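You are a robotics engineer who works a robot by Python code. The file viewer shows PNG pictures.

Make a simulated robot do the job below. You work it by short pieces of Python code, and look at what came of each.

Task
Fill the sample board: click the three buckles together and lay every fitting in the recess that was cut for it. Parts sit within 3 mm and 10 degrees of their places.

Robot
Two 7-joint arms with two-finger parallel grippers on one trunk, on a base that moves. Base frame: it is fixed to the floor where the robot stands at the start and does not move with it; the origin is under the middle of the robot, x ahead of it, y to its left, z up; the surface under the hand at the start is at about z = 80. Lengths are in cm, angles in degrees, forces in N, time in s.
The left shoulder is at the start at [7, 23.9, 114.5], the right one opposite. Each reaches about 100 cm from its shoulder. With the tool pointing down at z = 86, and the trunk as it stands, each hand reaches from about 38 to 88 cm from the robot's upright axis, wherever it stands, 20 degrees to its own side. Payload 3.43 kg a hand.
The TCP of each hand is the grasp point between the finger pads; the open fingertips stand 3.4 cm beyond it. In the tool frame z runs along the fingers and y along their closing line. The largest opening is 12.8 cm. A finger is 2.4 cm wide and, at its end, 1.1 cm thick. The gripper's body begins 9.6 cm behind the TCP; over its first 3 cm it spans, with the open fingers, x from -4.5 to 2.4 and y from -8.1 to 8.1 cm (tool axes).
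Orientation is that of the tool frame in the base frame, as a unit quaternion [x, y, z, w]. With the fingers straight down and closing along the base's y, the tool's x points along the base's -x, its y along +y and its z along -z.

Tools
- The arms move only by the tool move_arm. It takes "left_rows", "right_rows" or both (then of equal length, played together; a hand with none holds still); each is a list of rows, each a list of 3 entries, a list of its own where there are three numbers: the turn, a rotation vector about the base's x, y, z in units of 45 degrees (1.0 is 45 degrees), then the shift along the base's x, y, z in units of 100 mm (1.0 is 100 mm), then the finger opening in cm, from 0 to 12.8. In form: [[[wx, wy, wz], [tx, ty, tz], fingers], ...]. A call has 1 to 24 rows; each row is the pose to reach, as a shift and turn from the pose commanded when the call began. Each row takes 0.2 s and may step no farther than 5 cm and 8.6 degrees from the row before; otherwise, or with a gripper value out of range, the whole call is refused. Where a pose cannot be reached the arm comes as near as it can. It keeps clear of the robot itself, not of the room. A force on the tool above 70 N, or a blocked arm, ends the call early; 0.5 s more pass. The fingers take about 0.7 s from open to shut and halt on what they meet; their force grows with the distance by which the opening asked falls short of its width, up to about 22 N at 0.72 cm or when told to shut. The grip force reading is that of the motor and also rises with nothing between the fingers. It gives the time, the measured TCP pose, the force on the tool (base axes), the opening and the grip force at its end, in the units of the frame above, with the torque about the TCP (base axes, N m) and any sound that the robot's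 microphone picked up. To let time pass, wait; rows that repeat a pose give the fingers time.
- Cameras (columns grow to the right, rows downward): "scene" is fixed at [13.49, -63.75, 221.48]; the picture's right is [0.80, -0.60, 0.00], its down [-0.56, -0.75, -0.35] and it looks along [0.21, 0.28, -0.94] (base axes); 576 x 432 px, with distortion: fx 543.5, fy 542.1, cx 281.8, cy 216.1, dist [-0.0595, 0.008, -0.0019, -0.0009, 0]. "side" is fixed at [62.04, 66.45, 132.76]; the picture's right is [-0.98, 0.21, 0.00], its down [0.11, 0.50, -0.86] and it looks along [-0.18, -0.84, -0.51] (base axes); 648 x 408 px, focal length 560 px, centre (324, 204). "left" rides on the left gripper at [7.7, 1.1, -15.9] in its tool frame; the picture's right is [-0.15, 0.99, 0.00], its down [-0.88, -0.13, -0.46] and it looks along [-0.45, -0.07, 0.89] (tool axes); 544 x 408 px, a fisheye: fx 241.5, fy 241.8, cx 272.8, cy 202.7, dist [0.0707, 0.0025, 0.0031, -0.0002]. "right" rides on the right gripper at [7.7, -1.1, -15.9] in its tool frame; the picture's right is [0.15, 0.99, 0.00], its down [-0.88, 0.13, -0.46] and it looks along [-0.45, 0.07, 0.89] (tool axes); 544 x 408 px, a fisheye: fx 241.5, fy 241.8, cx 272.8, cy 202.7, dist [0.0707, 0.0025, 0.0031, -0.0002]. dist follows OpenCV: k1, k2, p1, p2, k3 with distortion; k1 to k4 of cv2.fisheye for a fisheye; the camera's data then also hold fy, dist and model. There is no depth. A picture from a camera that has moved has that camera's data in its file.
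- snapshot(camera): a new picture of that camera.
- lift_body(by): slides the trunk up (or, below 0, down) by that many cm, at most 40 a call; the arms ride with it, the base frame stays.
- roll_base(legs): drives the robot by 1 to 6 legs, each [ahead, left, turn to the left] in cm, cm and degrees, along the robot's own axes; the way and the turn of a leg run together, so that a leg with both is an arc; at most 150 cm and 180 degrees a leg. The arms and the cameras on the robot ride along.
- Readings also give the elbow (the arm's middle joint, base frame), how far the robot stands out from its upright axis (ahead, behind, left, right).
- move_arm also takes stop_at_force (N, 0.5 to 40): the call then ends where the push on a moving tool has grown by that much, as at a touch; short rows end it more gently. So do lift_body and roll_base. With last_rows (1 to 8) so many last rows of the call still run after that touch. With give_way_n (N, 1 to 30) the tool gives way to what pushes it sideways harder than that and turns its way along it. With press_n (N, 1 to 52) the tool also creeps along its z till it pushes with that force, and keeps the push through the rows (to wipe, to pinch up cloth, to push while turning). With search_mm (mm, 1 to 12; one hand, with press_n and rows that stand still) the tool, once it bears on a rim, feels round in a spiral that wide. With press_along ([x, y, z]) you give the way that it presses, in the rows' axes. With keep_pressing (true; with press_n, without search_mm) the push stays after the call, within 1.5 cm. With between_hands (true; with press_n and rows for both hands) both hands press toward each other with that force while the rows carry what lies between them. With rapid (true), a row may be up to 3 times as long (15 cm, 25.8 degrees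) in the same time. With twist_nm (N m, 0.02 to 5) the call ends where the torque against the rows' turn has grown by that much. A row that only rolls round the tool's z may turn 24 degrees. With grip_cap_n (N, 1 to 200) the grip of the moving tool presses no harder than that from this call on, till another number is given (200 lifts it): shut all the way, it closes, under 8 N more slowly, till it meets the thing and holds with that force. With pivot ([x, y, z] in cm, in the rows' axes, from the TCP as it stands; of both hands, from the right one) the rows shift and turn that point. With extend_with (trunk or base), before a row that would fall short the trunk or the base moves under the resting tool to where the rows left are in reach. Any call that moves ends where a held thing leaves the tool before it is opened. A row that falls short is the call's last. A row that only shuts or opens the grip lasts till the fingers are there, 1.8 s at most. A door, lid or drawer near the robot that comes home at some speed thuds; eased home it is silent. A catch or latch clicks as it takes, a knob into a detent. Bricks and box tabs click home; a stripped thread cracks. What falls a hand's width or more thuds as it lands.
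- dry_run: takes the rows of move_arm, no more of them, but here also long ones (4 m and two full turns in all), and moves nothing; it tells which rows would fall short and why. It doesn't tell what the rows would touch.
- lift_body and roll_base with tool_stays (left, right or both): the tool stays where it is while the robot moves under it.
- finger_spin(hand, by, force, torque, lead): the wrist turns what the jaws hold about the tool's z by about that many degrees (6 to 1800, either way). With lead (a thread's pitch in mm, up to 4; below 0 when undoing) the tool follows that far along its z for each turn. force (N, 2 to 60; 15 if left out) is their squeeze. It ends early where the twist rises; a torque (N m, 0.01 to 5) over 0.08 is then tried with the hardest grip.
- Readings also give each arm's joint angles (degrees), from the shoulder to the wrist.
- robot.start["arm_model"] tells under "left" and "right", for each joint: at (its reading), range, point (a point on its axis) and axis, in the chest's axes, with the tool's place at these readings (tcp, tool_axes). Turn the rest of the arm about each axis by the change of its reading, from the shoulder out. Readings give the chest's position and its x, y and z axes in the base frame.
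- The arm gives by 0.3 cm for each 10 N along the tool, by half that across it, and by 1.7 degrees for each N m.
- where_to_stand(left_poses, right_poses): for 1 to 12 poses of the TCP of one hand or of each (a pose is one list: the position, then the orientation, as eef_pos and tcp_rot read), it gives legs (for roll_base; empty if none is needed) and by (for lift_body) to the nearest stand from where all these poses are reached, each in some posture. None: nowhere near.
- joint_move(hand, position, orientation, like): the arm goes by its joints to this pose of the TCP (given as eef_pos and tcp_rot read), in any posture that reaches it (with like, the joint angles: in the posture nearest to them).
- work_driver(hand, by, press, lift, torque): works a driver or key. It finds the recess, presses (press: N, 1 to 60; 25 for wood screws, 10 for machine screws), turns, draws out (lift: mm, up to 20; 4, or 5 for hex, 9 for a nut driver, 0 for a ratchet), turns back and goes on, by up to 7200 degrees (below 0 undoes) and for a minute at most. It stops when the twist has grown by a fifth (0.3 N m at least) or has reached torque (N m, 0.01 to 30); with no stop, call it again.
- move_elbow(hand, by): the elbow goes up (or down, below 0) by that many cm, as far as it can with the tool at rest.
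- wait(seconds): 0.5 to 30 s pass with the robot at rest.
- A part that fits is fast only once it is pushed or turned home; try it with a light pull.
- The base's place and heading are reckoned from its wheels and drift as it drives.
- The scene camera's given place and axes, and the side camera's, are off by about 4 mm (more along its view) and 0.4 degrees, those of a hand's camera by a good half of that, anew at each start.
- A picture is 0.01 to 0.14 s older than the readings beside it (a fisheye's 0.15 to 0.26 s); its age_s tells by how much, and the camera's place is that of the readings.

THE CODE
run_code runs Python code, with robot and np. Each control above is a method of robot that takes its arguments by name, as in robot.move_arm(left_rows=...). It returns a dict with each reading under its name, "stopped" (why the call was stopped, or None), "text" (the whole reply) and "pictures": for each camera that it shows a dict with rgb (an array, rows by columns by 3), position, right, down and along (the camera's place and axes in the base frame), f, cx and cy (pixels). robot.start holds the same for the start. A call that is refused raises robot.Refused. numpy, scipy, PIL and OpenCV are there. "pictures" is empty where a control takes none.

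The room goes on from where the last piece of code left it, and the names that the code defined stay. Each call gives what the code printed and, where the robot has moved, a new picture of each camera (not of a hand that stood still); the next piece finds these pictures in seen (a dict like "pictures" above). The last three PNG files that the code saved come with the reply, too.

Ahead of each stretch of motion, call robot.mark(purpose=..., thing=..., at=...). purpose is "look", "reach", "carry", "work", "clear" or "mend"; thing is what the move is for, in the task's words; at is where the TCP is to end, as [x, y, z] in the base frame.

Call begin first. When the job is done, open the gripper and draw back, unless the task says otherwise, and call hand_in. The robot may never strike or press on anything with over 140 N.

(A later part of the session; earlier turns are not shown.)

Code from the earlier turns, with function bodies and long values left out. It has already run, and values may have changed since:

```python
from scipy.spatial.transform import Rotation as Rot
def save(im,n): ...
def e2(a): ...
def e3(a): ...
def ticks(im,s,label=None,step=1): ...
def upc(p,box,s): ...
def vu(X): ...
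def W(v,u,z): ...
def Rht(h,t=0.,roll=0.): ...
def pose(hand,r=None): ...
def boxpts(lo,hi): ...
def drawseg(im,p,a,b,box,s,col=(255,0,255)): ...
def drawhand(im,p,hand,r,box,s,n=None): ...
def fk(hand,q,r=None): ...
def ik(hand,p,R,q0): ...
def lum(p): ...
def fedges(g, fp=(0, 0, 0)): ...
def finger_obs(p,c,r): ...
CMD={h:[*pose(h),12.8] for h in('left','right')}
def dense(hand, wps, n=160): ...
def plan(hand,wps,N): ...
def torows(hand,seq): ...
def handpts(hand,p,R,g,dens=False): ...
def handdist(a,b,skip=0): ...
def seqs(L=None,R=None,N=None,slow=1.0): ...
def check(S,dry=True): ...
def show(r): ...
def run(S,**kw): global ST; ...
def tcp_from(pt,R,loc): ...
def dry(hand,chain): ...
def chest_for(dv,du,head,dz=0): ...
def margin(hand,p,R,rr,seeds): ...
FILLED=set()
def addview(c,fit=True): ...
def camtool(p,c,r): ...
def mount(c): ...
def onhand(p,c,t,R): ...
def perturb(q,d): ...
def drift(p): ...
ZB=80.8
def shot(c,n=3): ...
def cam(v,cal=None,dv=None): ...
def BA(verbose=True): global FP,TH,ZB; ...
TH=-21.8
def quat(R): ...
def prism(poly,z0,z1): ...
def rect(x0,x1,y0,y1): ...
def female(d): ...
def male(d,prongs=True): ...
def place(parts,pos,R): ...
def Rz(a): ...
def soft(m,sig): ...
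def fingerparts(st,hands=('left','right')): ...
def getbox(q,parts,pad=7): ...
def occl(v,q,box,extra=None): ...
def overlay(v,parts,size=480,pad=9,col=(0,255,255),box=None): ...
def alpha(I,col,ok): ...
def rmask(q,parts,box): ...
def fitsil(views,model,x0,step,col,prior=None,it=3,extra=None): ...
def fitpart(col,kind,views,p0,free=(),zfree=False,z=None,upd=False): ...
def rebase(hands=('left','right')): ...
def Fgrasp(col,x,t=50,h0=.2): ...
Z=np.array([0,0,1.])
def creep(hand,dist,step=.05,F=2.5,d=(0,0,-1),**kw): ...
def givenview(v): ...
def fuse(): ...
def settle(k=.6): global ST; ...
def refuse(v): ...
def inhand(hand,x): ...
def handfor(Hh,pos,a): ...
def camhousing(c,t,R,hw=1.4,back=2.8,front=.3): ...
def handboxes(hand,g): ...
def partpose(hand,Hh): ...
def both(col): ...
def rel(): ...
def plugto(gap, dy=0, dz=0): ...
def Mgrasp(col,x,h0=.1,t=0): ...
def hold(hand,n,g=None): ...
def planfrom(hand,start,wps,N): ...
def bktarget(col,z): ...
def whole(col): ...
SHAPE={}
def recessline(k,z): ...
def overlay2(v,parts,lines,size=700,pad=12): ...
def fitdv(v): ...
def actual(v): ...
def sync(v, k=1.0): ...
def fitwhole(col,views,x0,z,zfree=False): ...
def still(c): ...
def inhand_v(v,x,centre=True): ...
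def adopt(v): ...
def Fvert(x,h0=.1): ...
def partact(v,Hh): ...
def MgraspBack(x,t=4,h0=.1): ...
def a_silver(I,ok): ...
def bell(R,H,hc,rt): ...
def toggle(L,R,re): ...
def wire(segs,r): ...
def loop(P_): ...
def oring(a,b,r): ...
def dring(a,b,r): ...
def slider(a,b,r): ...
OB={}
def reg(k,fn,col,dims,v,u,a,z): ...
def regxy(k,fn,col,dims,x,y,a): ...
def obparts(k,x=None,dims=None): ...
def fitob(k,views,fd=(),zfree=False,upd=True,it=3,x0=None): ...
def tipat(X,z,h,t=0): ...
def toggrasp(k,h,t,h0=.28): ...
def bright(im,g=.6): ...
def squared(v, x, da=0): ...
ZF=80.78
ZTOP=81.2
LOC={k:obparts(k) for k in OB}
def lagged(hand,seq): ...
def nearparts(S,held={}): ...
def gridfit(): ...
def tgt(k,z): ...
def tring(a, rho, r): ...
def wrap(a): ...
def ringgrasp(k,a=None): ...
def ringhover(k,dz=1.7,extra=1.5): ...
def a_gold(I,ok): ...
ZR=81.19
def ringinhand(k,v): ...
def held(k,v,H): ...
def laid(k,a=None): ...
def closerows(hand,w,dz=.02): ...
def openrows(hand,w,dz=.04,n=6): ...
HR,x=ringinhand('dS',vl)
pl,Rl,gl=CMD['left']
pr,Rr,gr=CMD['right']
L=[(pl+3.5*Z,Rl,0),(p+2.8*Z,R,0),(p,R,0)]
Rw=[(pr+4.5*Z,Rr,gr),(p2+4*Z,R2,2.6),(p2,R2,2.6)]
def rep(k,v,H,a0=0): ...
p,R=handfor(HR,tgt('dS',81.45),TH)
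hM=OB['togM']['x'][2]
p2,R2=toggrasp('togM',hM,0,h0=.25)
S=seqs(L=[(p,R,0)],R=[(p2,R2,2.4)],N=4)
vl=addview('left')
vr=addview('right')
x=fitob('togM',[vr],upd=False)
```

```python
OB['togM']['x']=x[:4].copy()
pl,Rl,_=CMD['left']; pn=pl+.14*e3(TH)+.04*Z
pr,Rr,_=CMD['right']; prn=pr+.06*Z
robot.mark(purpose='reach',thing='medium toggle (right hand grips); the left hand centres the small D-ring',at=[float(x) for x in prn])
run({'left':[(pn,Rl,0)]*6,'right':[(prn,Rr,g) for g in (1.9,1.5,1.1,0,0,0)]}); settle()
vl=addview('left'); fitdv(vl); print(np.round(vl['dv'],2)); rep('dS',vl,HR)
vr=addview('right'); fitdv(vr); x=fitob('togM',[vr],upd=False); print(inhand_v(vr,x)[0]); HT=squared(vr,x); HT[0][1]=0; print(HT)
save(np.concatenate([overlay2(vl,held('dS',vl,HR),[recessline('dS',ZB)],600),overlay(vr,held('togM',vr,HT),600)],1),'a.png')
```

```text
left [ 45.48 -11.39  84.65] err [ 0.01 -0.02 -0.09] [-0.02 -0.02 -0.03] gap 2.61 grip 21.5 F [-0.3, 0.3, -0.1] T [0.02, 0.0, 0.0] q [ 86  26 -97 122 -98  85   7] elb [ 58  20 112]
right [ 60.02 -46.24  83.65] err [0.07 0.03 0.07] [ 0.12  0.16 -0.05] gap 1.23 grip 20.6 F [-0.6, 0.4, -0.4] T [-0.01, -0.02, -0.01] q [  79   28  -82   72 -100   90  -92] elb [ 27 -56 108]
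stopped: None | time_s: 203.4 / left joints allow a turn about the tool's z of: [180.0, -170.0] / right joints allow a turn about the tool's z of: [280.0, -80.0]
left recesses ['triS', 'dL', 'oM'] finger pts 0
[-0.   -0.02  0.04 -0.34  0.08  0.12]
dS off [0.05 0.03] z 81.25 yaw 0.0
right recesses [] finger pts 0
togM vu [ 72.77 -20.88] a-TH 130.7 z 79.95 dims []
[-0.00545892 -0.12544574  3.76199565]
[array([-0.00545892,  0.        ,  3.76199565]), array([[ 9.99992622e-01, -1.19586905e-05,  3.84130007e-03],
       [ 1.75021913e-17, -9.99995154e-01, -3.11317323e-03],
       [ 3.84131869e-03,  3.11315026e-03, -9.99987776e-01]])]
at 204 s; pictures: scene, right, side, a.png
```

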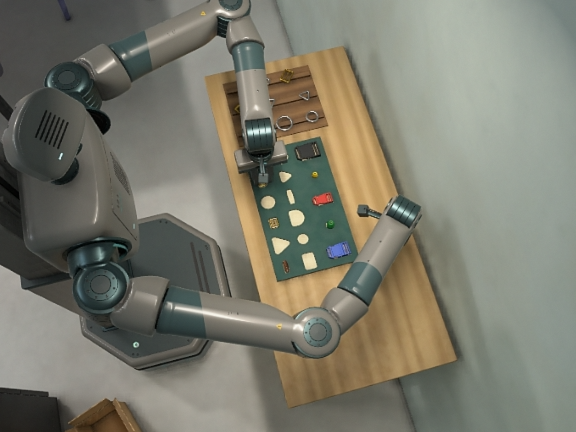

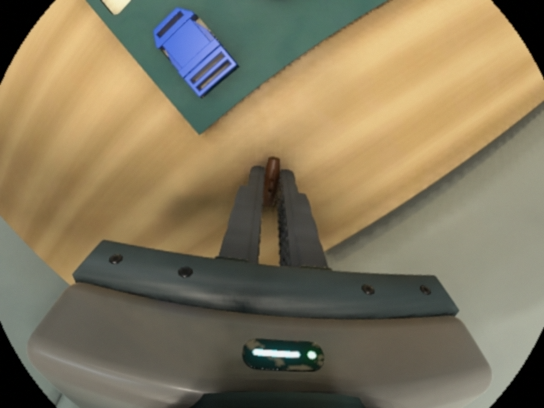

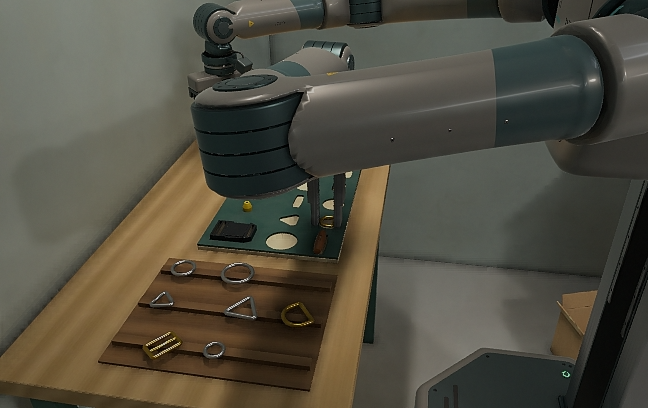

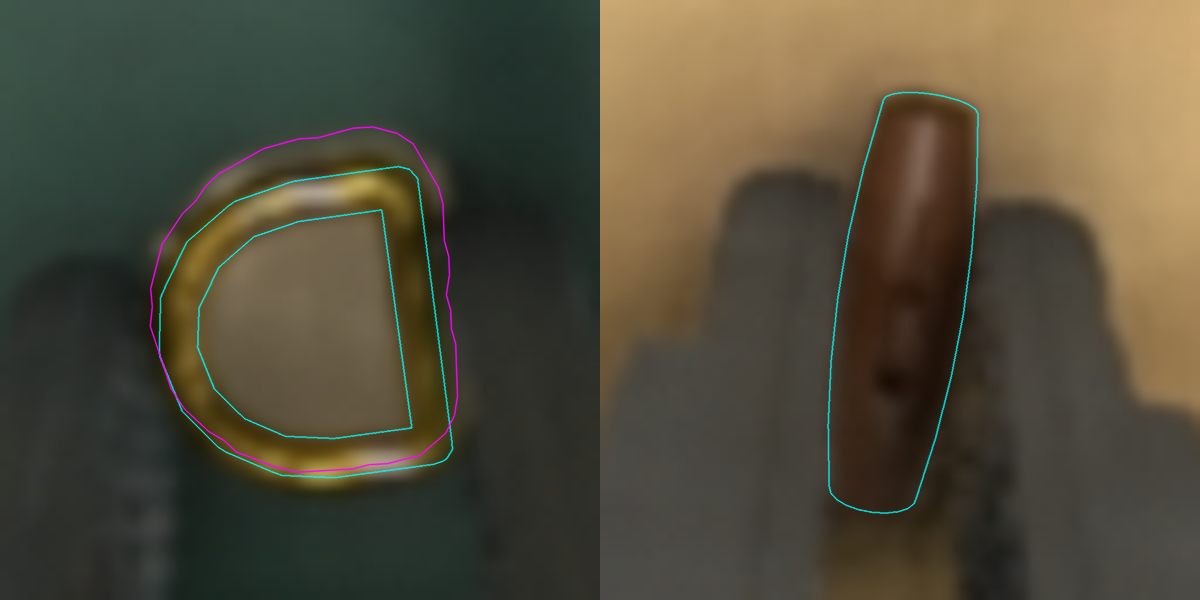

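```python
LOC.pop('togM')
robot.mark(purpose='clear',thing='small D-ring',at=[float(x) for x in CMD['left'][0]])
run({'left':openrows('left',2.61,dz=.02,n=4)}); settle()
FILLED.add('dS'); LOC['dS']=laid('dS')
vl=addview('left'); fitdv(vl)
save(np.concatenate([overlay2(vl,laid('dS'),[recessline('dS',ZB)],600),bright(overlay(vl,laid('dS'),600,pad=12,col=(60,60,60)),1.5)],1),'a.png')
```

```text
left [ 45.4  -11.4   84.68] err [-0.12 -0.02 -0.02] [-0.06 -0.33  0.07] gap 3.96 grip 0.1 F [0.0, 0.1, -0.9] T [-0.04, -0.01, -0.02] q [ 86  26 -97 122 -98  85   7] elb [ 58  20 112]
right [ 60.03 -46.25  83.65] err [ 0.06  0.05 -0.01] [ 0.05  0.03 -0.02] gap 1.23 grip 21.2 F [0.2, 0.0, 0.4] T [0.0, 0.0, 0.01] q [  79   28  -82   72 -100   90  -92] elb [ 27 -56 108]
stopped: None | time_s: 205.3 / left joints allow a turn about the tool's z of: [180.0, -170.0]
left recesses ['dL', 'oM'] finger pts 0
at 206 s; pictures: scene, left, side, a.png
```

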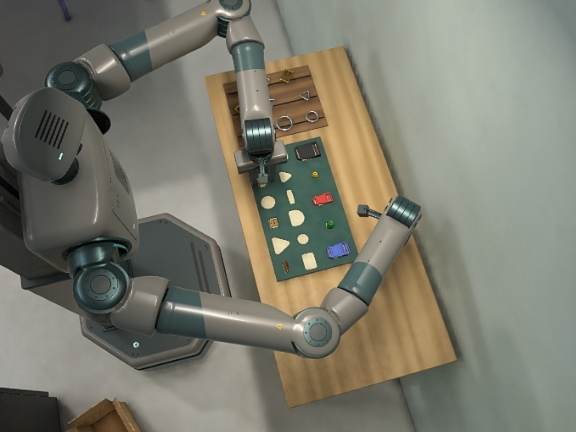

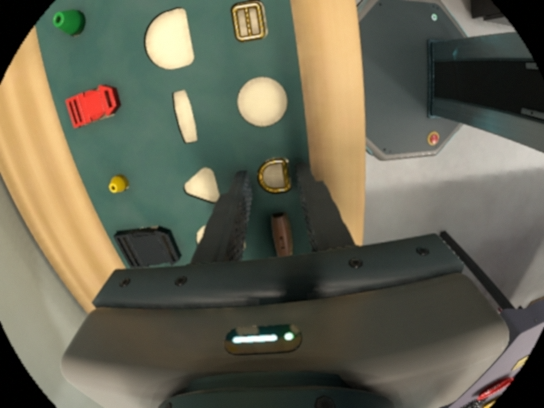

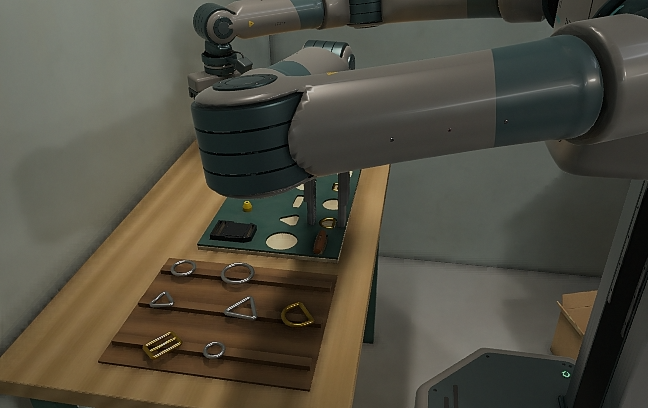

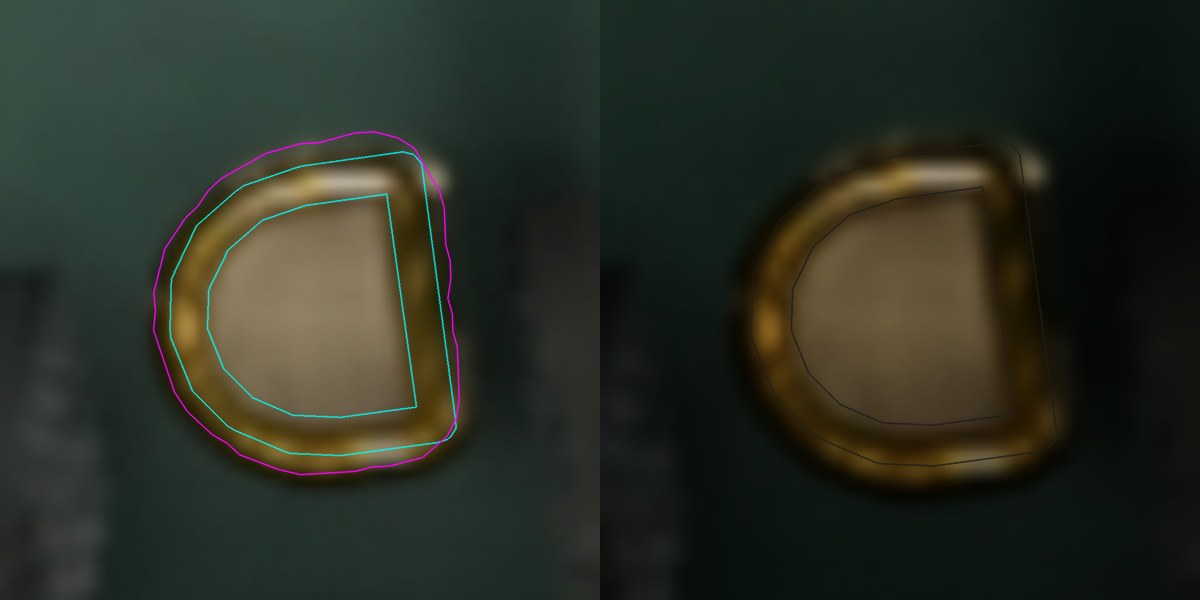

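```python
vs={'cam':'side','p':shot('side',8)}
def tiltparts(k,dz=.42):
    X0=tgt(k,ZF); hw=OB[k]['dims'][1]/2; ang=np.arctan2(dz,2*hw)
    Rt=Rot.from_rotvec(ang*e3(TH)).as_matrix()@Rz(TH)
    return place(OB[k]['fn'](*OB[k]['dims']),X0+dz/2*Z+.1*e3(TH+90),Rt)
q=cam(vs); b=getbox(q,laid('dS'),8)
ims=[bright(overlay(vs,[],600,box=b),.7),bright(overlay(vs,laid('dS'),600,box=b),.7),bright(overlay(vs,tiltparts('dS'),600,box=b),.7)]
vl2=still('left'); vl2['p']=shot('left',8); vl2['dv']=vl['dv']
b2=getbox(cam(vl2),laid('dS'),8)
ims2=[bright(overlay(vl2,[],600,box=b2),.7),bright(overlay(vl2,laid('dS'),600,box=b2),.7),bright(overlay(vl2,tiltparts('dS'),600,box=b2),.7)]
save(np.concatenate([np.concatenate(ims,1),np.concatenate(ims2,1)],0),'a.png')
print(SHAPE['dS'].min(0),SHAPE['dS'].max(0),SHAPE['dL'].min(0),SHAPE['dL'].max(0))
```

```text
[-1.3388567  -1.69579225] [1.5441005  1.68366287] [-1.81279852 -2.36398016] [2.16926747 2.35261188]
at 206 s; pictures: a.png
```

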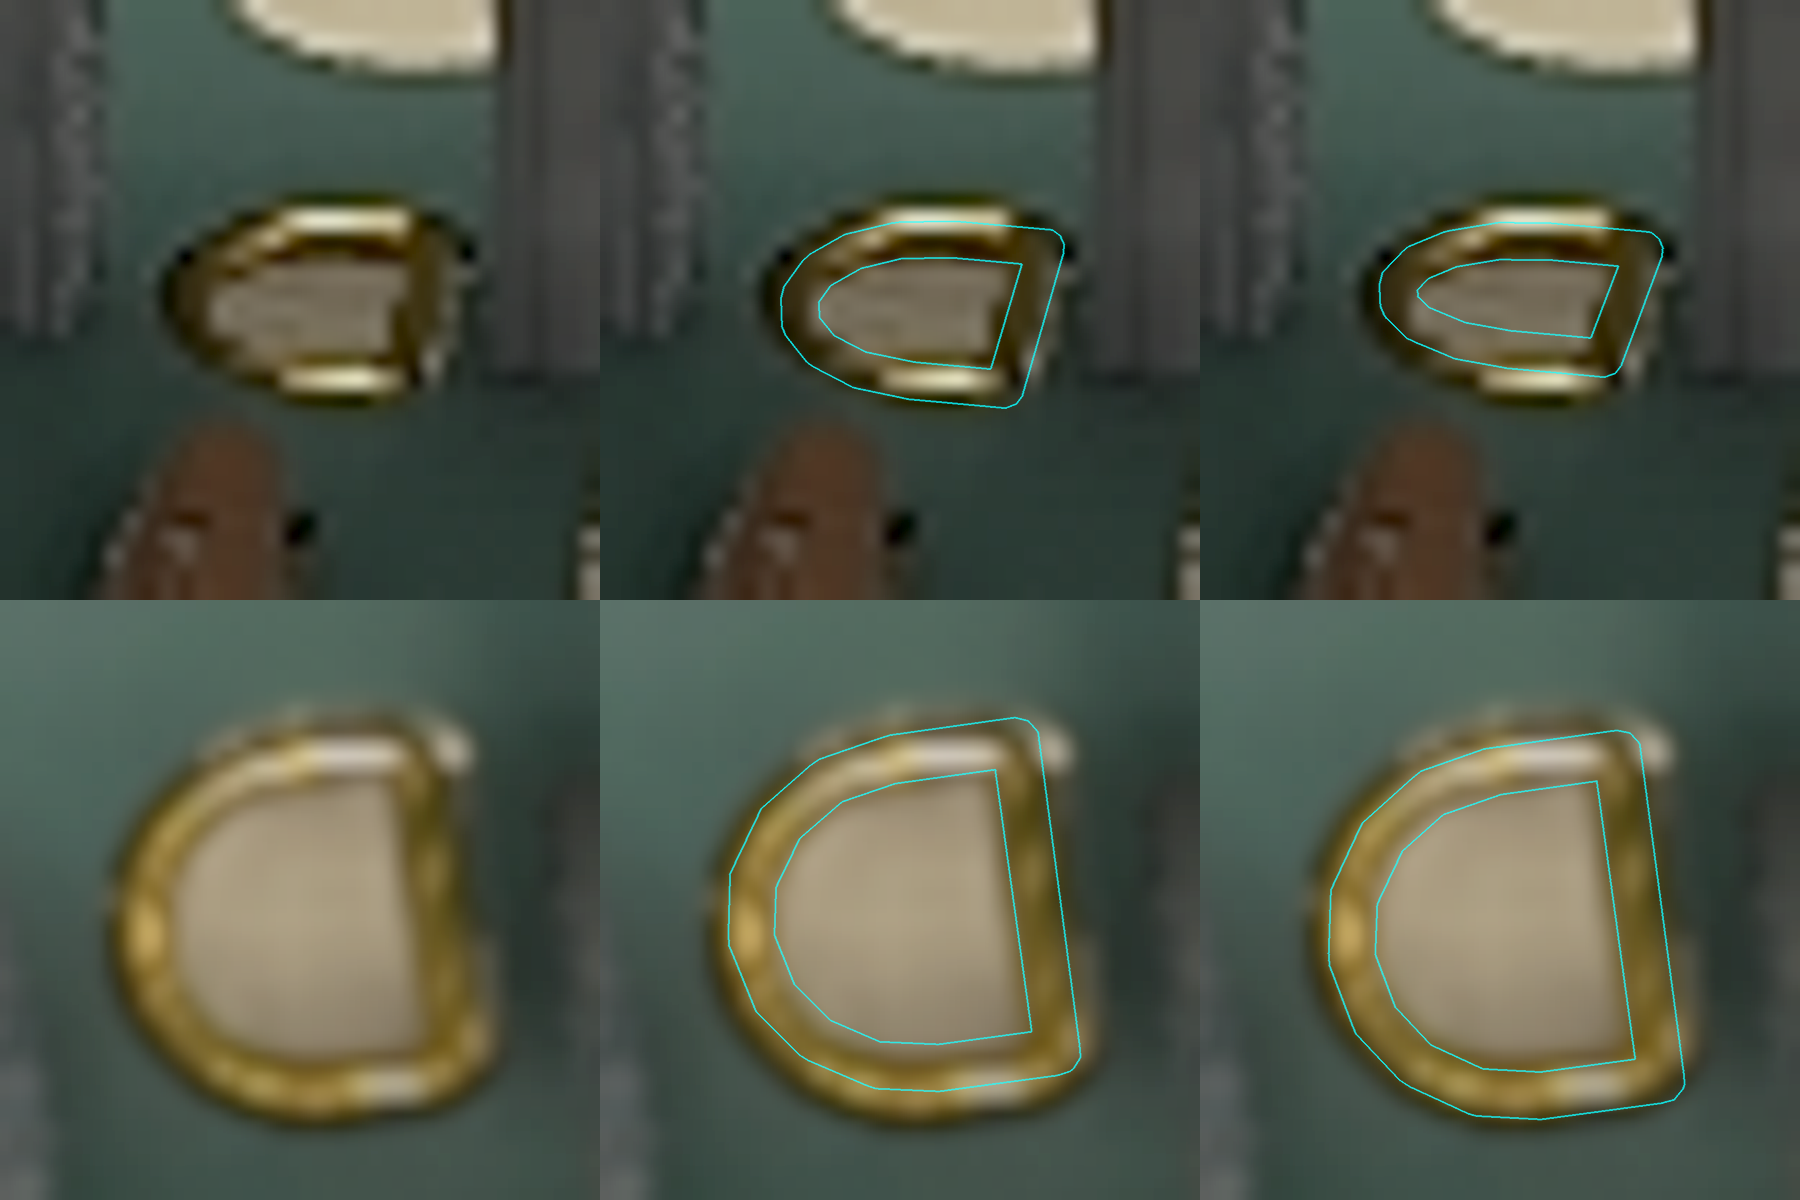

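```python
pl,Rl,gl=CMD['left']; pr,Rr,gr=CMD['right']
k='dL'
p,R,g=ringhover(k); print(vu(p[:2]),p[2],g,ringgrasp(k))
L=[(pl+3.8*Z,Rl,gl),(p+2.0*Z,R,g),(p,R,g)]
p2,R2=handfor(HT,tgt('togM',82.0),TH+90); print(vu(p2[:2]),p2[2],np.degrees(np.arctan2(R2[1,0],R2[0,0])))
Rw=[(pr+5.5*Z,Rr,0),(p2+3.5*Z,R2,0),(p2,R2,0)]
S=seqs(L=L,R=Rw); check(S); nearparts(S,{'right':((-2.1,-.65,2.5),(2.1,.65,3.8))})
print([round(handdist(a,b),1) for a,b in zip(S['left'],S['right'])])
```

```text
[46.78441962 30.03554157] 86.29 5.1425603985615425 (array([54.58519528, 10.55329961]), np.float64(-74.1733537946571), 3.642560398561542)
[52.95821359 -0.29612238] 85.76197063074584 68.24124947231796
left rows 13 max v 53.9 min z 81.64 | right rows 13 max v 79.4 min z 80.83 | hands apart 11.2
every row is in reach
left nearest [('dS', 0.74), ('dL', 1.56), ('triL', 1.96)]
right nearest [('bellL', 2.21), ('red', 3.54), ('blue', 4.24)]
[np.float64(21.2), np.float64(21.2), np.float64(21.0), np.float64(18.6), np.float64(16.0), np.float64(14.2), np.float64(13.2), np.float64(12.7), np.float64(11.9), np.float64(11.2), np.float64(11.3), np.float64(11.3), np.float64(11.3)]
at 206 s; pictures: scene, side
```

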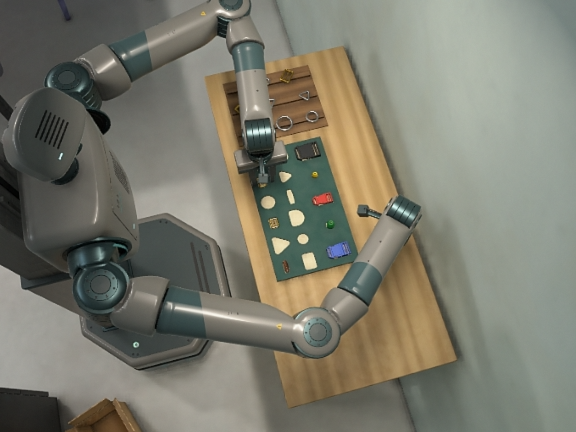

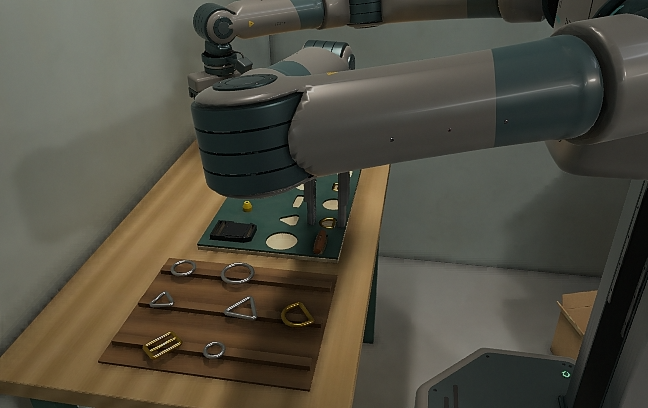

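```python
Rw=[(pr+6.3*Z,Rr,0),(p2+4.2*Z,R2,0),(p2,R2,0)]
S=seqs(L=L,R=Rw); check(S,dry=False); nearparts(S,{'right':((-2.1,-.65,2.5),(2.1,.65,3.8))})
robot.mark(purpose='carry',thing='medium toggle (right hand); the left hand reaches for the large D-ring',at=[float(x) for x in p2])
run(S); settle()
vl=addview('left'); fitdv(vl); print(np.round(vl['dv'],2)); x=fitob('dL',[vl])
vr=addview('right'); fitdv(vr); print(np.round(vr['dv'],2)); rep('togM',vr,HT,90)
save(np.concatenate([overlay(vl,obparts('dL'),600),overlay2(vr,held('togM',vr,HT),[recessline('togM',ZB)],600)],1),'a.png')
save(np.concatenate([overlay(vr,laid('dS'),600),overlay2(vr,laid('togL'),[recessline('togL',ZB)],600)],1),'b.png')
```

```text
left rows 14 max v 53.9 min z 81.59 | right rows 14 max v 79.4 min z 80.75 | hands apart 10.9
left nearest [('dS', 0.74), ('dL', 1.56), ('triL', 1.96)]
right nearest [('bellL', 2.95), ('red', 4.08), ('blue', 4.93)]
left [54.42 10.4  86.36] err [-0.17 -0.15  0.07] [-0.16 -0.02  0.02] gap 5.07 grip 0.0 F [-0.7, 0.2, 0.0] T [0.02, 0.0, -0.03] q [ 87  60 -96 128 -97  84  16] elb [ 51  44 114]
right [ 48.88 -19.94  85.68] err [-0.2  -0.03 -0.08] [-0.11 -0.11 -0.1 ] gap 1.25 grip 20.8 F [0.1, 0.3, -0.6] T [0.05, -0.02, -0.03] q [  76   18  -82  107 -102   97   -3] elb [ 32 -49 106]
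stopped: None | time_s: 209.8 / left joints allow a turn about the tool's z of: [180.0, -150.0] / right joints allow a turn about the tool's z of: [180.0, -170.0]
left recesses [] finger pts 6
[0. 0. 0. 0. 0. 0.]
dL vu [46.62 30.04] a-TH 36.6 z 81.19 dims []
right recesses ['oM'] finger pts 0
[ 0.1   0.06 -0.04  0.02 -0.09 -0.08]
togM off [-0.03  0.02] z 81.86 yaw -0.2
at 210 s; pictures: scene, right, left, side, a.png, b.png
```

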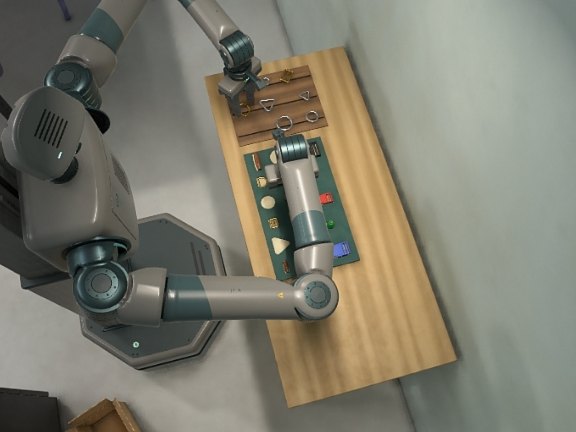

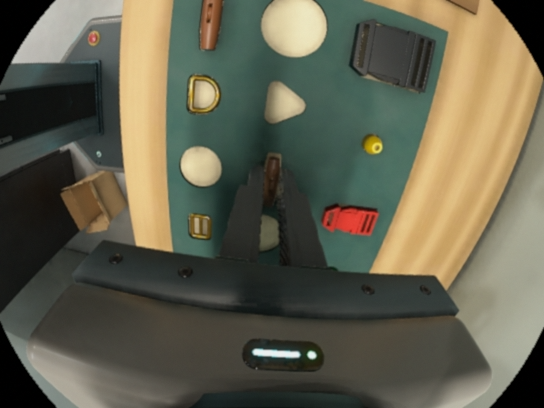

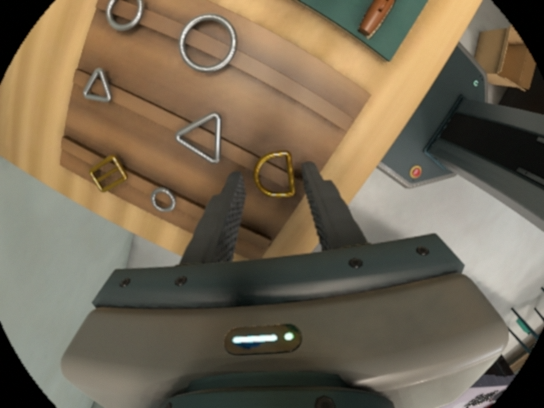

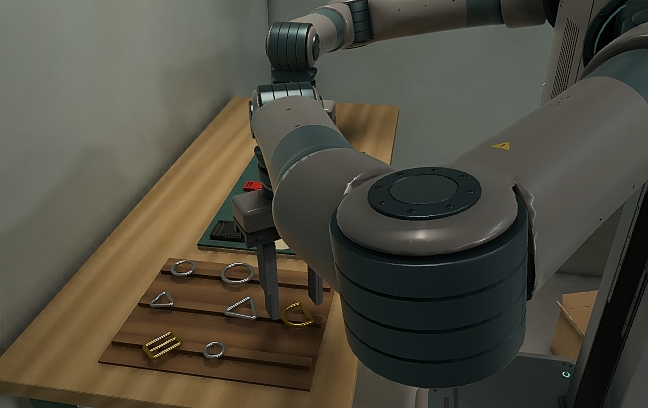

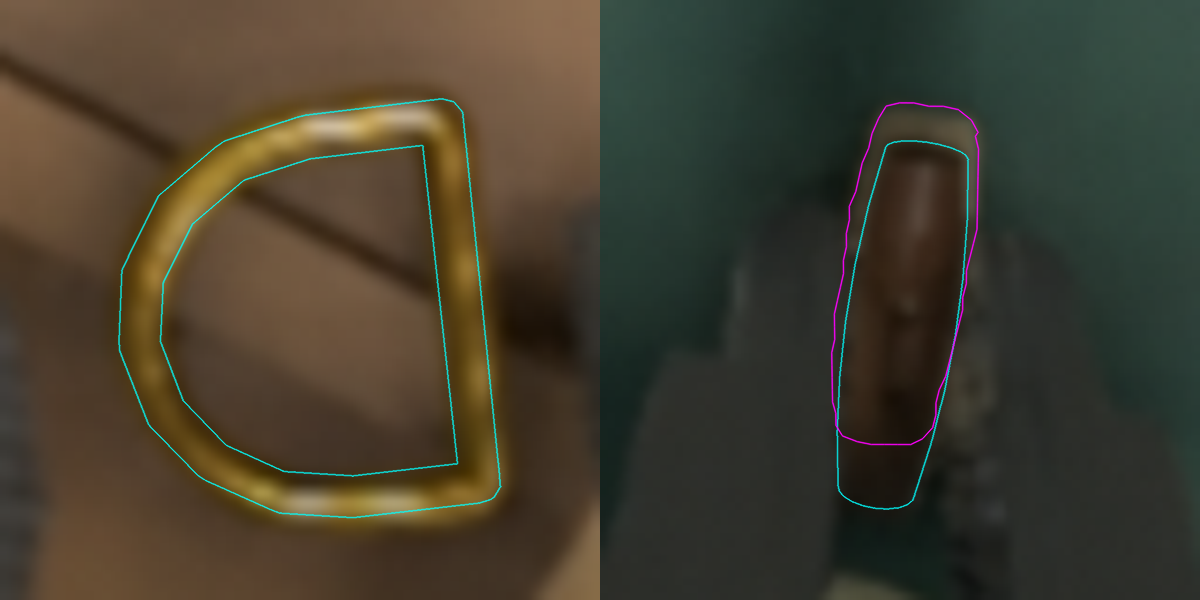

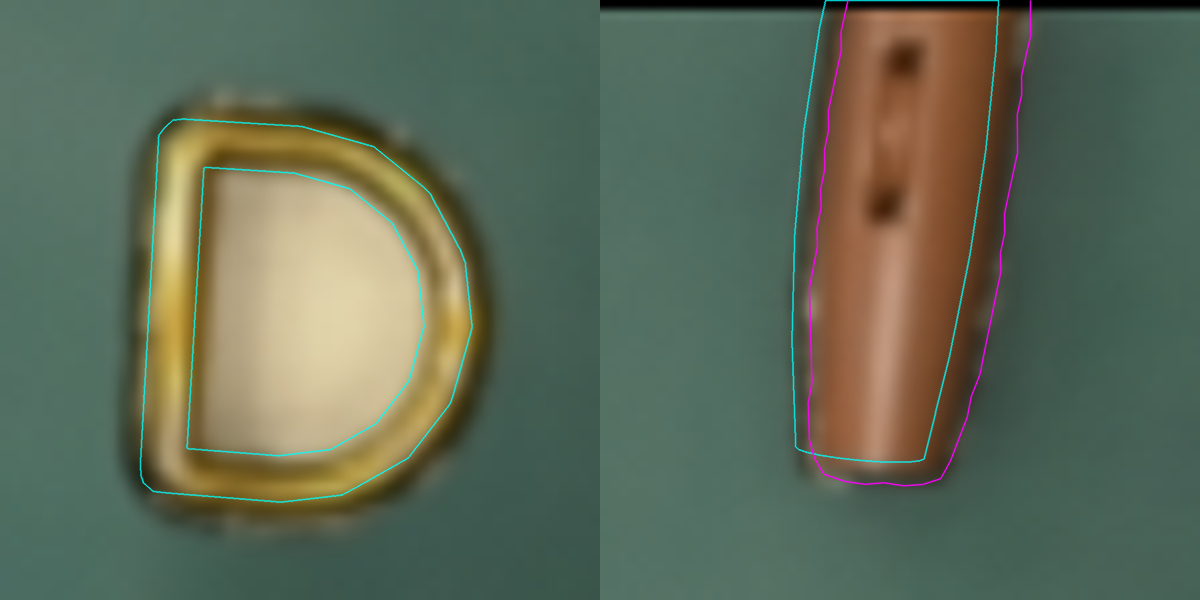

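```python
sync(vr,.5)
c,h,w=ringgrasp('dL'); p,R=tipat(c,ZR+.3,h)
p2,R2=handfor(HT,tgt('togM',81.25),TH+90)
S=seqs(L=[(p,R,w+1.1)],R=[(p2,R2,0)],N=4)
robot.mark(purpose='carry',thing='medium toggle into its recess',at=[float(x) for x in p2-.4*Z])
run(S)
creep('right',.7,.07,2.5); settle()
vr=addview('right'); fitdv(vr); print(np.round(vr['dv'],2)); rep('togM',vr,HT,90)
vl=addview('left'); fitdv(vl); x=fitob('dL',[vl]); print(inhand_v(vl,x)[0])
save(np.concatenate([overlay(vl,obparts('dL'),600,pad=20),bright(overlay2(vr,held('togM',vr,HT),[recessline('togM',ZTOP)],600),.7)],1),'a.png')
print(ZB)
```

```text
left [54.36 10.69 84.83] err [-0.08  0.07 -0.06] [0.   0.   0.11] gap 4.77 grip 0.0 F [0.5, 0.5, 0.1] T [0.02, -0.01, 0.0] q [ 85  60 -96 128 -99  83  15] elb [ 51  44 113]
right [ 49.04 -19.73  85.05] err [-0.04  0.18  0.04] [-0.11 -0.11 -0.1 ] gap 1.25 grip 21.0 F [-0.5, 0.1, 1.4] T [0.01, 0.0, -0.02] q [  76   17  -82  106 -103   97   -3] elb [ 32 -49 106]
stopped: None | time_s: 211.5 / left joints allow a turn about the tool's z of: [180.0, -160.0] / right joints allow a turn about the tool's z of: [180.0, -170.0]
left [54.35 10.7  84.8 ] err [-0.09  0.08 -0.09] [0.   0.   0.11] gap 4.77 grip 0.2 F [0.6, 0.2, 0.2] T [0.01, 0.0, 0.01] q [ 85  60 -96 128 -99  83  15] elb [ 51  44 113]
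right [ 49.04 -19.91  84.65] err [0. 0. 0.] [0. 0. 0.] gap 1.25 grip 20.2 F [0.5, -0.3, -0.1] T [0.0, -0.03, -0.02] q [  75   18  -82  106 -103   96   -3] elb [ 32 -49 105]
stopped: stopped in row 10 (right hand): the force on the tool changed by as much as was asked; the commanded pose now lies on the row's line, as far along as the tool got | time_s: 213.9 / right joints allow a turn about the tool's z of: [180.0, -170.0] / stopped in row 10 (right hand): the force on the tool changed by as much as was asked; the commanded pose now lies on the row's line, as far along as the tool got
right recesses ['oM'] finger pts 0
[ 0.07 -0.   -0.02 -0.01 -0.06 -0.02]
togM off [0.04 0.07] z 80.83 yaw -0.1
left recesses [] finger pts 7
dL vu [46.58 30.15] a-TH 37.4 z 81.19 dims []
[-0.02840644 -0.01082247  3.61325253]
80.86789914822118
at 214 s; pictures: scene, right, left, side, a.png
```

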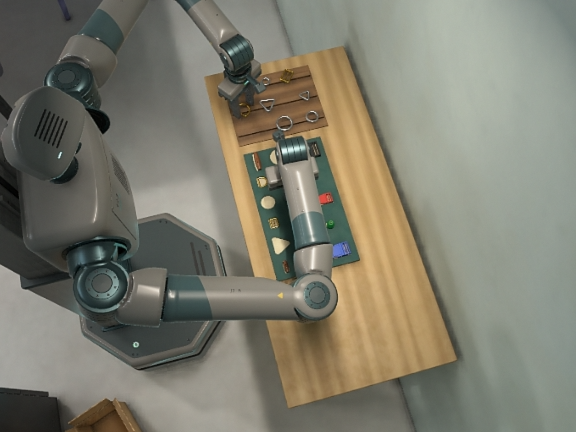

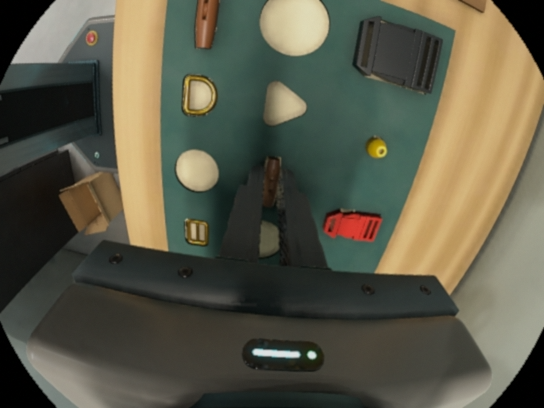

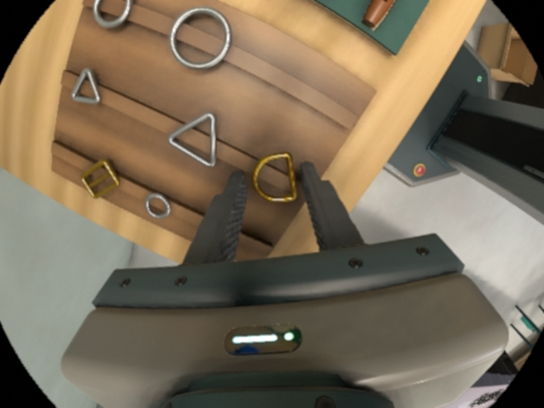

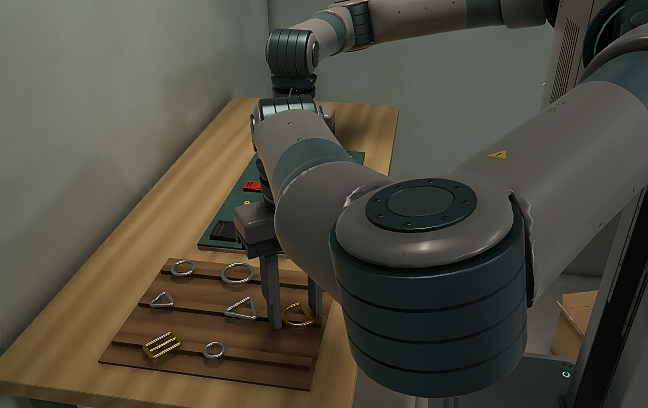

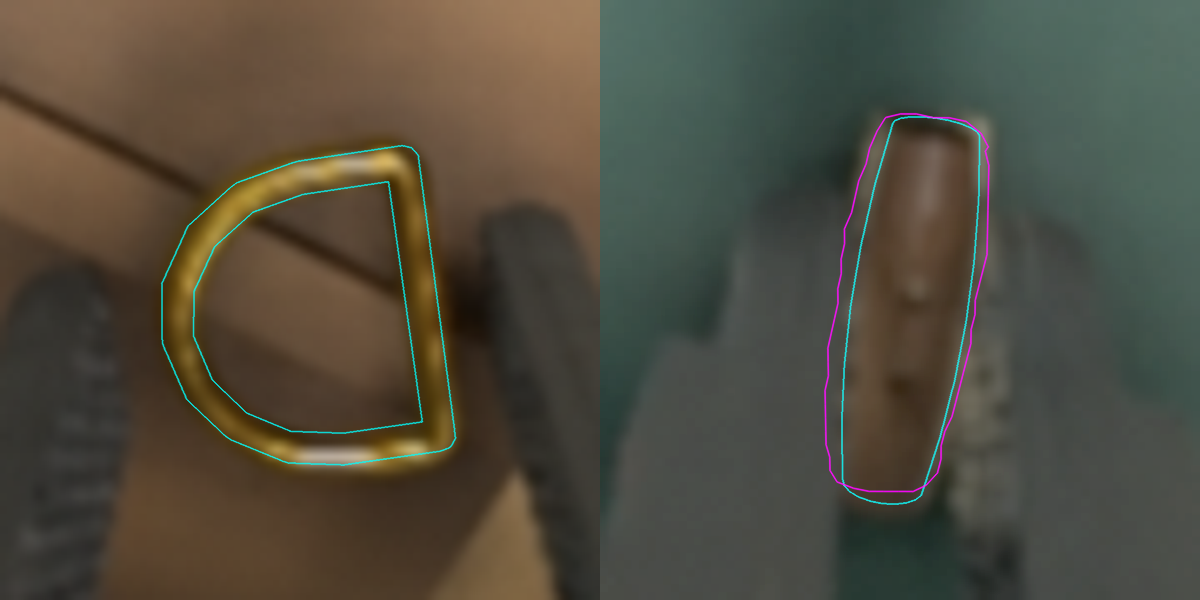

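```python
robot.mark(purpose='reach',thing='large D-ring',at=[float(x) for x in p-.3*Z])
CMD['left'][2]=w+.65
creep('left',.56,.07,2.5)
print('tips at',pose('left')[0][2]-3.4)
```

```text
left [54.51 10.67 84.51] err [0. 0. 0.] [0. 0. 0.] gap 4.27 grip 0.1 F [-0.9, 0.1, 0.8] T [0.01, -0.02, 0.0] q [ 85  60 -96 128 -99  83  15] elb [ 51  44 113]
right [ 49.04 -19.9   84.66] err [-0.01 -0.03  0.03] [ 0.01  0.   -0.01] gap 1.25 grip 20.4 F [-0.4, 0.7, -1.2] T [-0.03, -0.02, 0.0] q [  75   18  -82  106 -103   96   -3] elb [ 32 -49 105]
stopped: stopped in row 6 (left hand): the force on the tool changed by as much as was asked; the commanded pose now lies on the row's line, as far along as the tool got | time_s: 216.3 / left joints allow a turn about the tool's z of: [180.0, -160.0] / stopped in row 6 (left hand): the force on the tool changed by as much as was asked; the commanded pose now lies on the row's line, as far along as the tool got
tips at 81.11
at 216 s; pictures: scene, left, side
```

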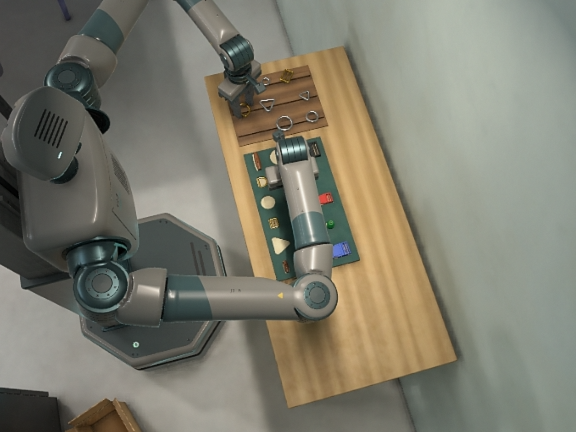

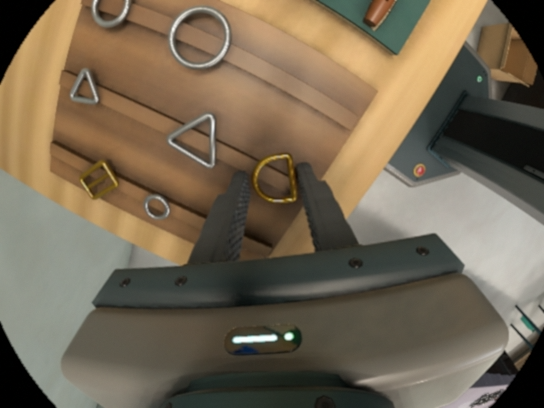

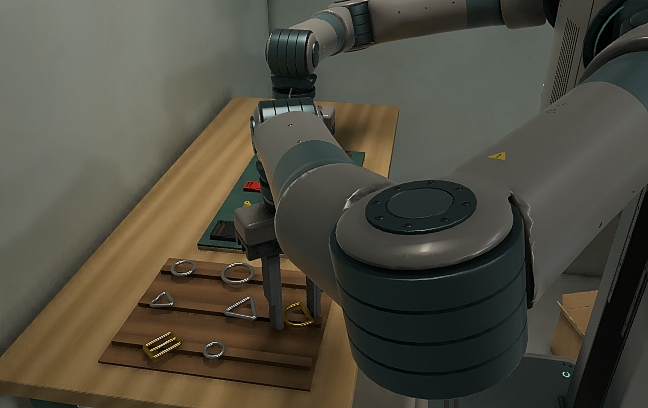

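```python
robot.mark(purpose='clear',thing='medium toggle (right hand lets go); the left hand grips the large D-ring',at=[float(x) for x in CMD['right'][0]])
pl,Rl,_=CMD['left']
run({'left':[(pl+.04*Z,Rl,g) for g in (w+.33,w+.0,w-.3,0,0,0)],'right':openrows('right',1.25)}); settle()
FILLED.add('togM'); LOC['togM']=laid('togM')
vl=addview('left'); fitdv(vl); HR,x=ringinhand('dL',vl); LOC.pop('dL')
vr=addview('right'); fitdv(vr)
save(np.concatenate([overlay(vl,held('dL',vl,HR),600,pad=20),bright(overlay2(vr,laid('togM'),[recessline('togM',ZTOP)],600),.7)],1),'a.png')
```

```text
left [54.48 10.71 84.51] err [-0.03  0.04 -0.04] [ 0.43 -0.19 -0.  ] gap 3.66 grip 20.9 F [-0.5, 1.0, 0.4] T [0.0, 0.03, -0.04] q [ 85  60 -96 128 -99  83  15] elb [ 50  44 113]
right [ 48.97 -19.75  84.61] err [-0.08  0.12 -0.06] [-0.12  0.19 -0.01] gap 2.64 grip 0.0 F [-0.2, 0.2, 0.1] T [-0.02, -0.03, 0.03] q [  75   17  -82  106 -103   97   -3] elb [ 32 -49 105]
stopped: None | time_s: 218.3 / left joints allow a turn about the tool's z of: [180.0, -160.0] / right joints allow a turn about the tool's z of: [180.0, -170.0]
left recesses [] finger pts 0
dL vu [46.73 30.09] a-TH 35.7 z 81.07 dims []
in hand [-0.01 -0.03  3.43] yaw off square 1.0
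right recesses ['oM'] finger pts 0
at 219 s; pictures: scene, right, left, side, a.png
```

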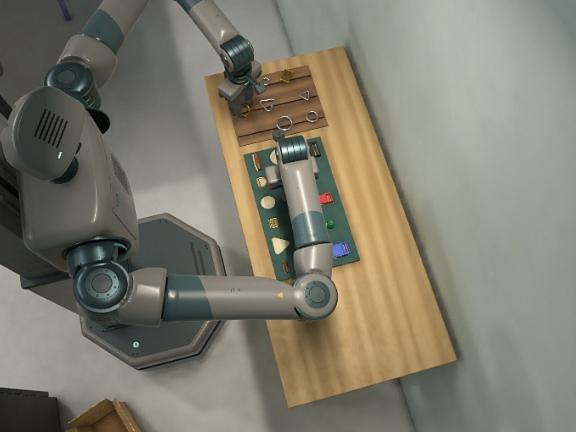

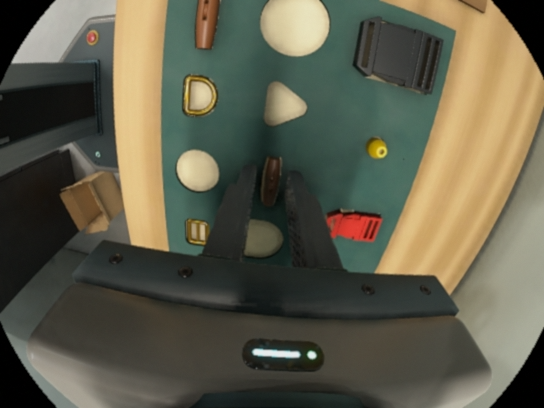

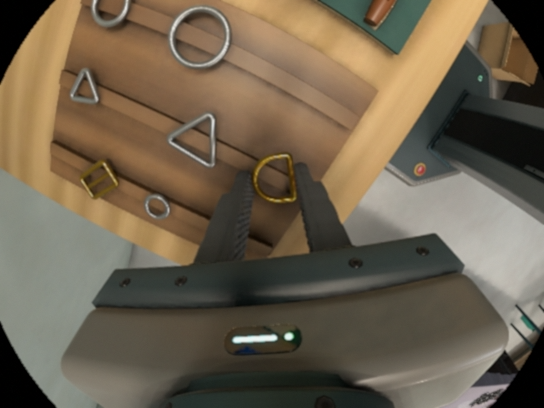

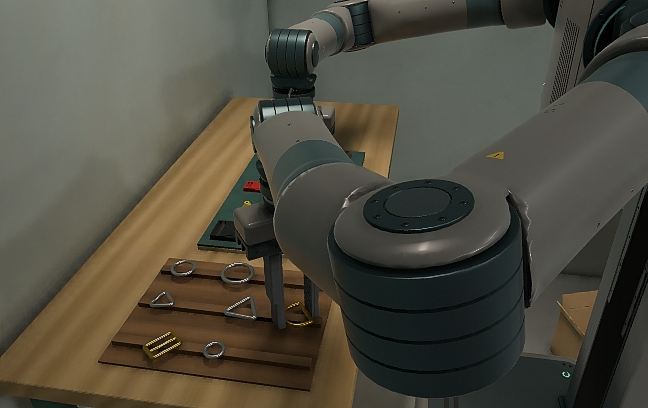

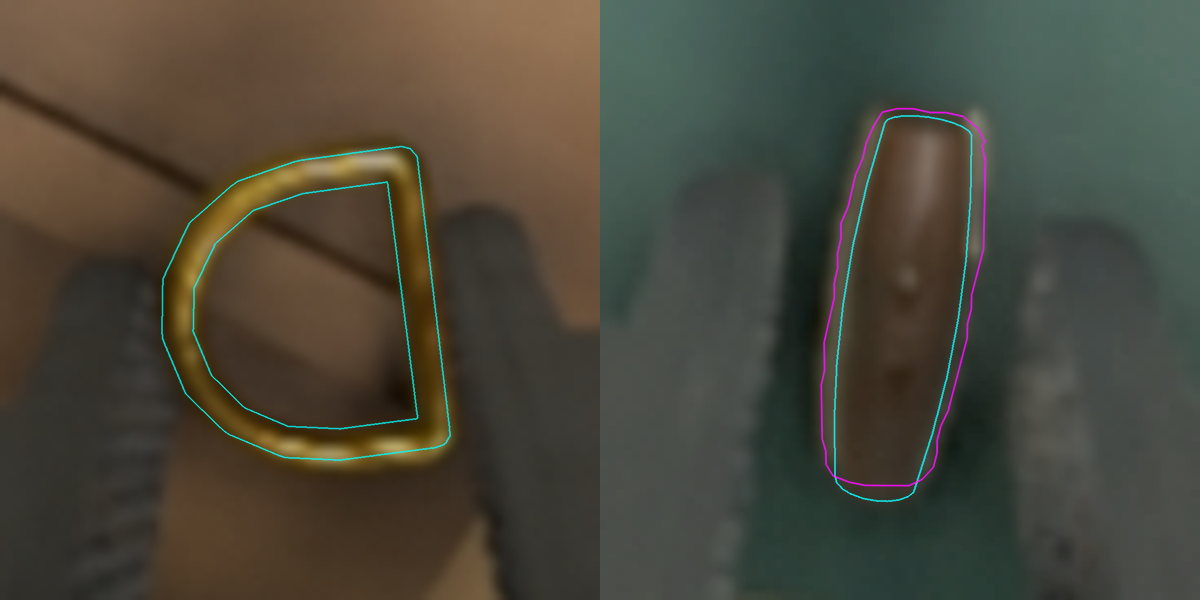

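```python
HR[0][1]=0; HR[0][0]-=.04
pl,Rl,gl=CMD['left']; pr,Rr,gr=CMD['right']
p,R=handfor(HR,tgt('dL',82.0),TH); print(np.degrees(np.arctan2(R[1,0],R[0,0])))
L=[(pl+4*Z,Rl,0),(p+3.3*Z,R,0),(p,R,0)]
prest=W(48,-52,96)
Rw=[(pr+5.5*Z,Rr,gr),(prest,Rr,4.0)]
S=seqs(L=L,R=Rw); check(S); nearparts(S,{'left':((-2.3,-1.9,3.0),(2.3,1.9,3.45))})
print([round(float(handdist(a,b)),1) for a,b in zip(S['left'],S['right'])])
```

```text
-111.75747574788846
left rows 19 max v 59.8 min z 81.37 | right rows 19 max v 59.7 min z 81.67 | hands apart 11.1
every row is in reach
left nearest [('triL', 2.01), ('togM', 2.08), ('slS', 2.75)]
right nearest [('togM', 0.59), ('red', 3.55), ('slS', 4.92)]
[11.1, 11.1, 11.3, 12.3, 14.0, 15.0, 15.5, 15.6, 15.5, 15.5, 15.6, 15.9, 16.7, 18.0, 19.9, 22.4, 24.8, 26.3, 26.8]
at 219 s; pictures: scene, side
```

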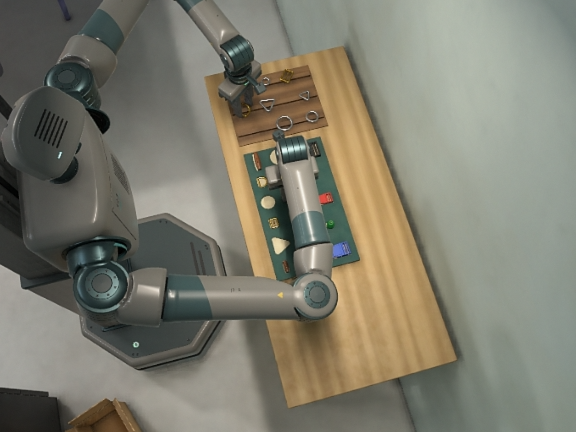

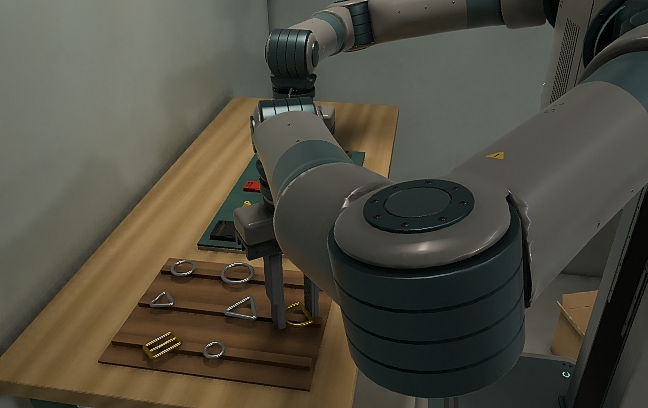

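```python
prest=W(49,-50,96)
S=seqs(L=L,R=[(pr+5.5*Z,Rr,gr),(prest,Rr,4.0)]); check(S,dry=False)
robot.mark(purpose='carry',thing='large D-ring (left hand); the right hand draws back',at=[float(x) for x in p])
run(S); settle()
vl=addview('left'); fitdv(vl); print(np.round(vl['dv'],2)); rep('dL',vl,HR)
save(overlay2(vl,held('dL',vl,HR),[recessline('dL',ZTOP)],600),'a.png')
```

```text
left rows 18 max v 59.8 min z 81.41 | right rows 18 max v 59.7 min z 81.72 | hands apart 11.1
left [ 46.82 -25.92  85.54] err [ 0.06 -0.    0.11] [-0.06  0.14  0.16] gap 3.66 grip 20.8 F [0.0, -0.8, -1.4] T [0.01, -0.02, -0.03] q [ 86   8 -95  99 -95  85   1] elb [ 56   7 112]
right [ 27.09 -64.63  96.03] err [ 0.12 -0.03  0.03] [ 0.08 -0.11  0.22] gap 3.91 grip 0.1 F [-0.1, -0.1, 0.0] T [-0.02, 0.02, 0.0] q [ 80  78 -71 111 -89  99 -57] elb [ -6 -68 115]
stopped: None | time_s: 223.7 / left joints allow a turn about the tool's z of: [170.0, -170.0] / right joints allow a turn about the tool's z of: [230.0, -110.0]
left recesses ['triL'] finger pts 0
[-0.06 -0.05  0.   -0.04  0.05  0.03]
dL off [-0.01 -0.03] z 82.13 yaw 0.2
at 224 s; pictures: scene, right, left, side, a.png
```

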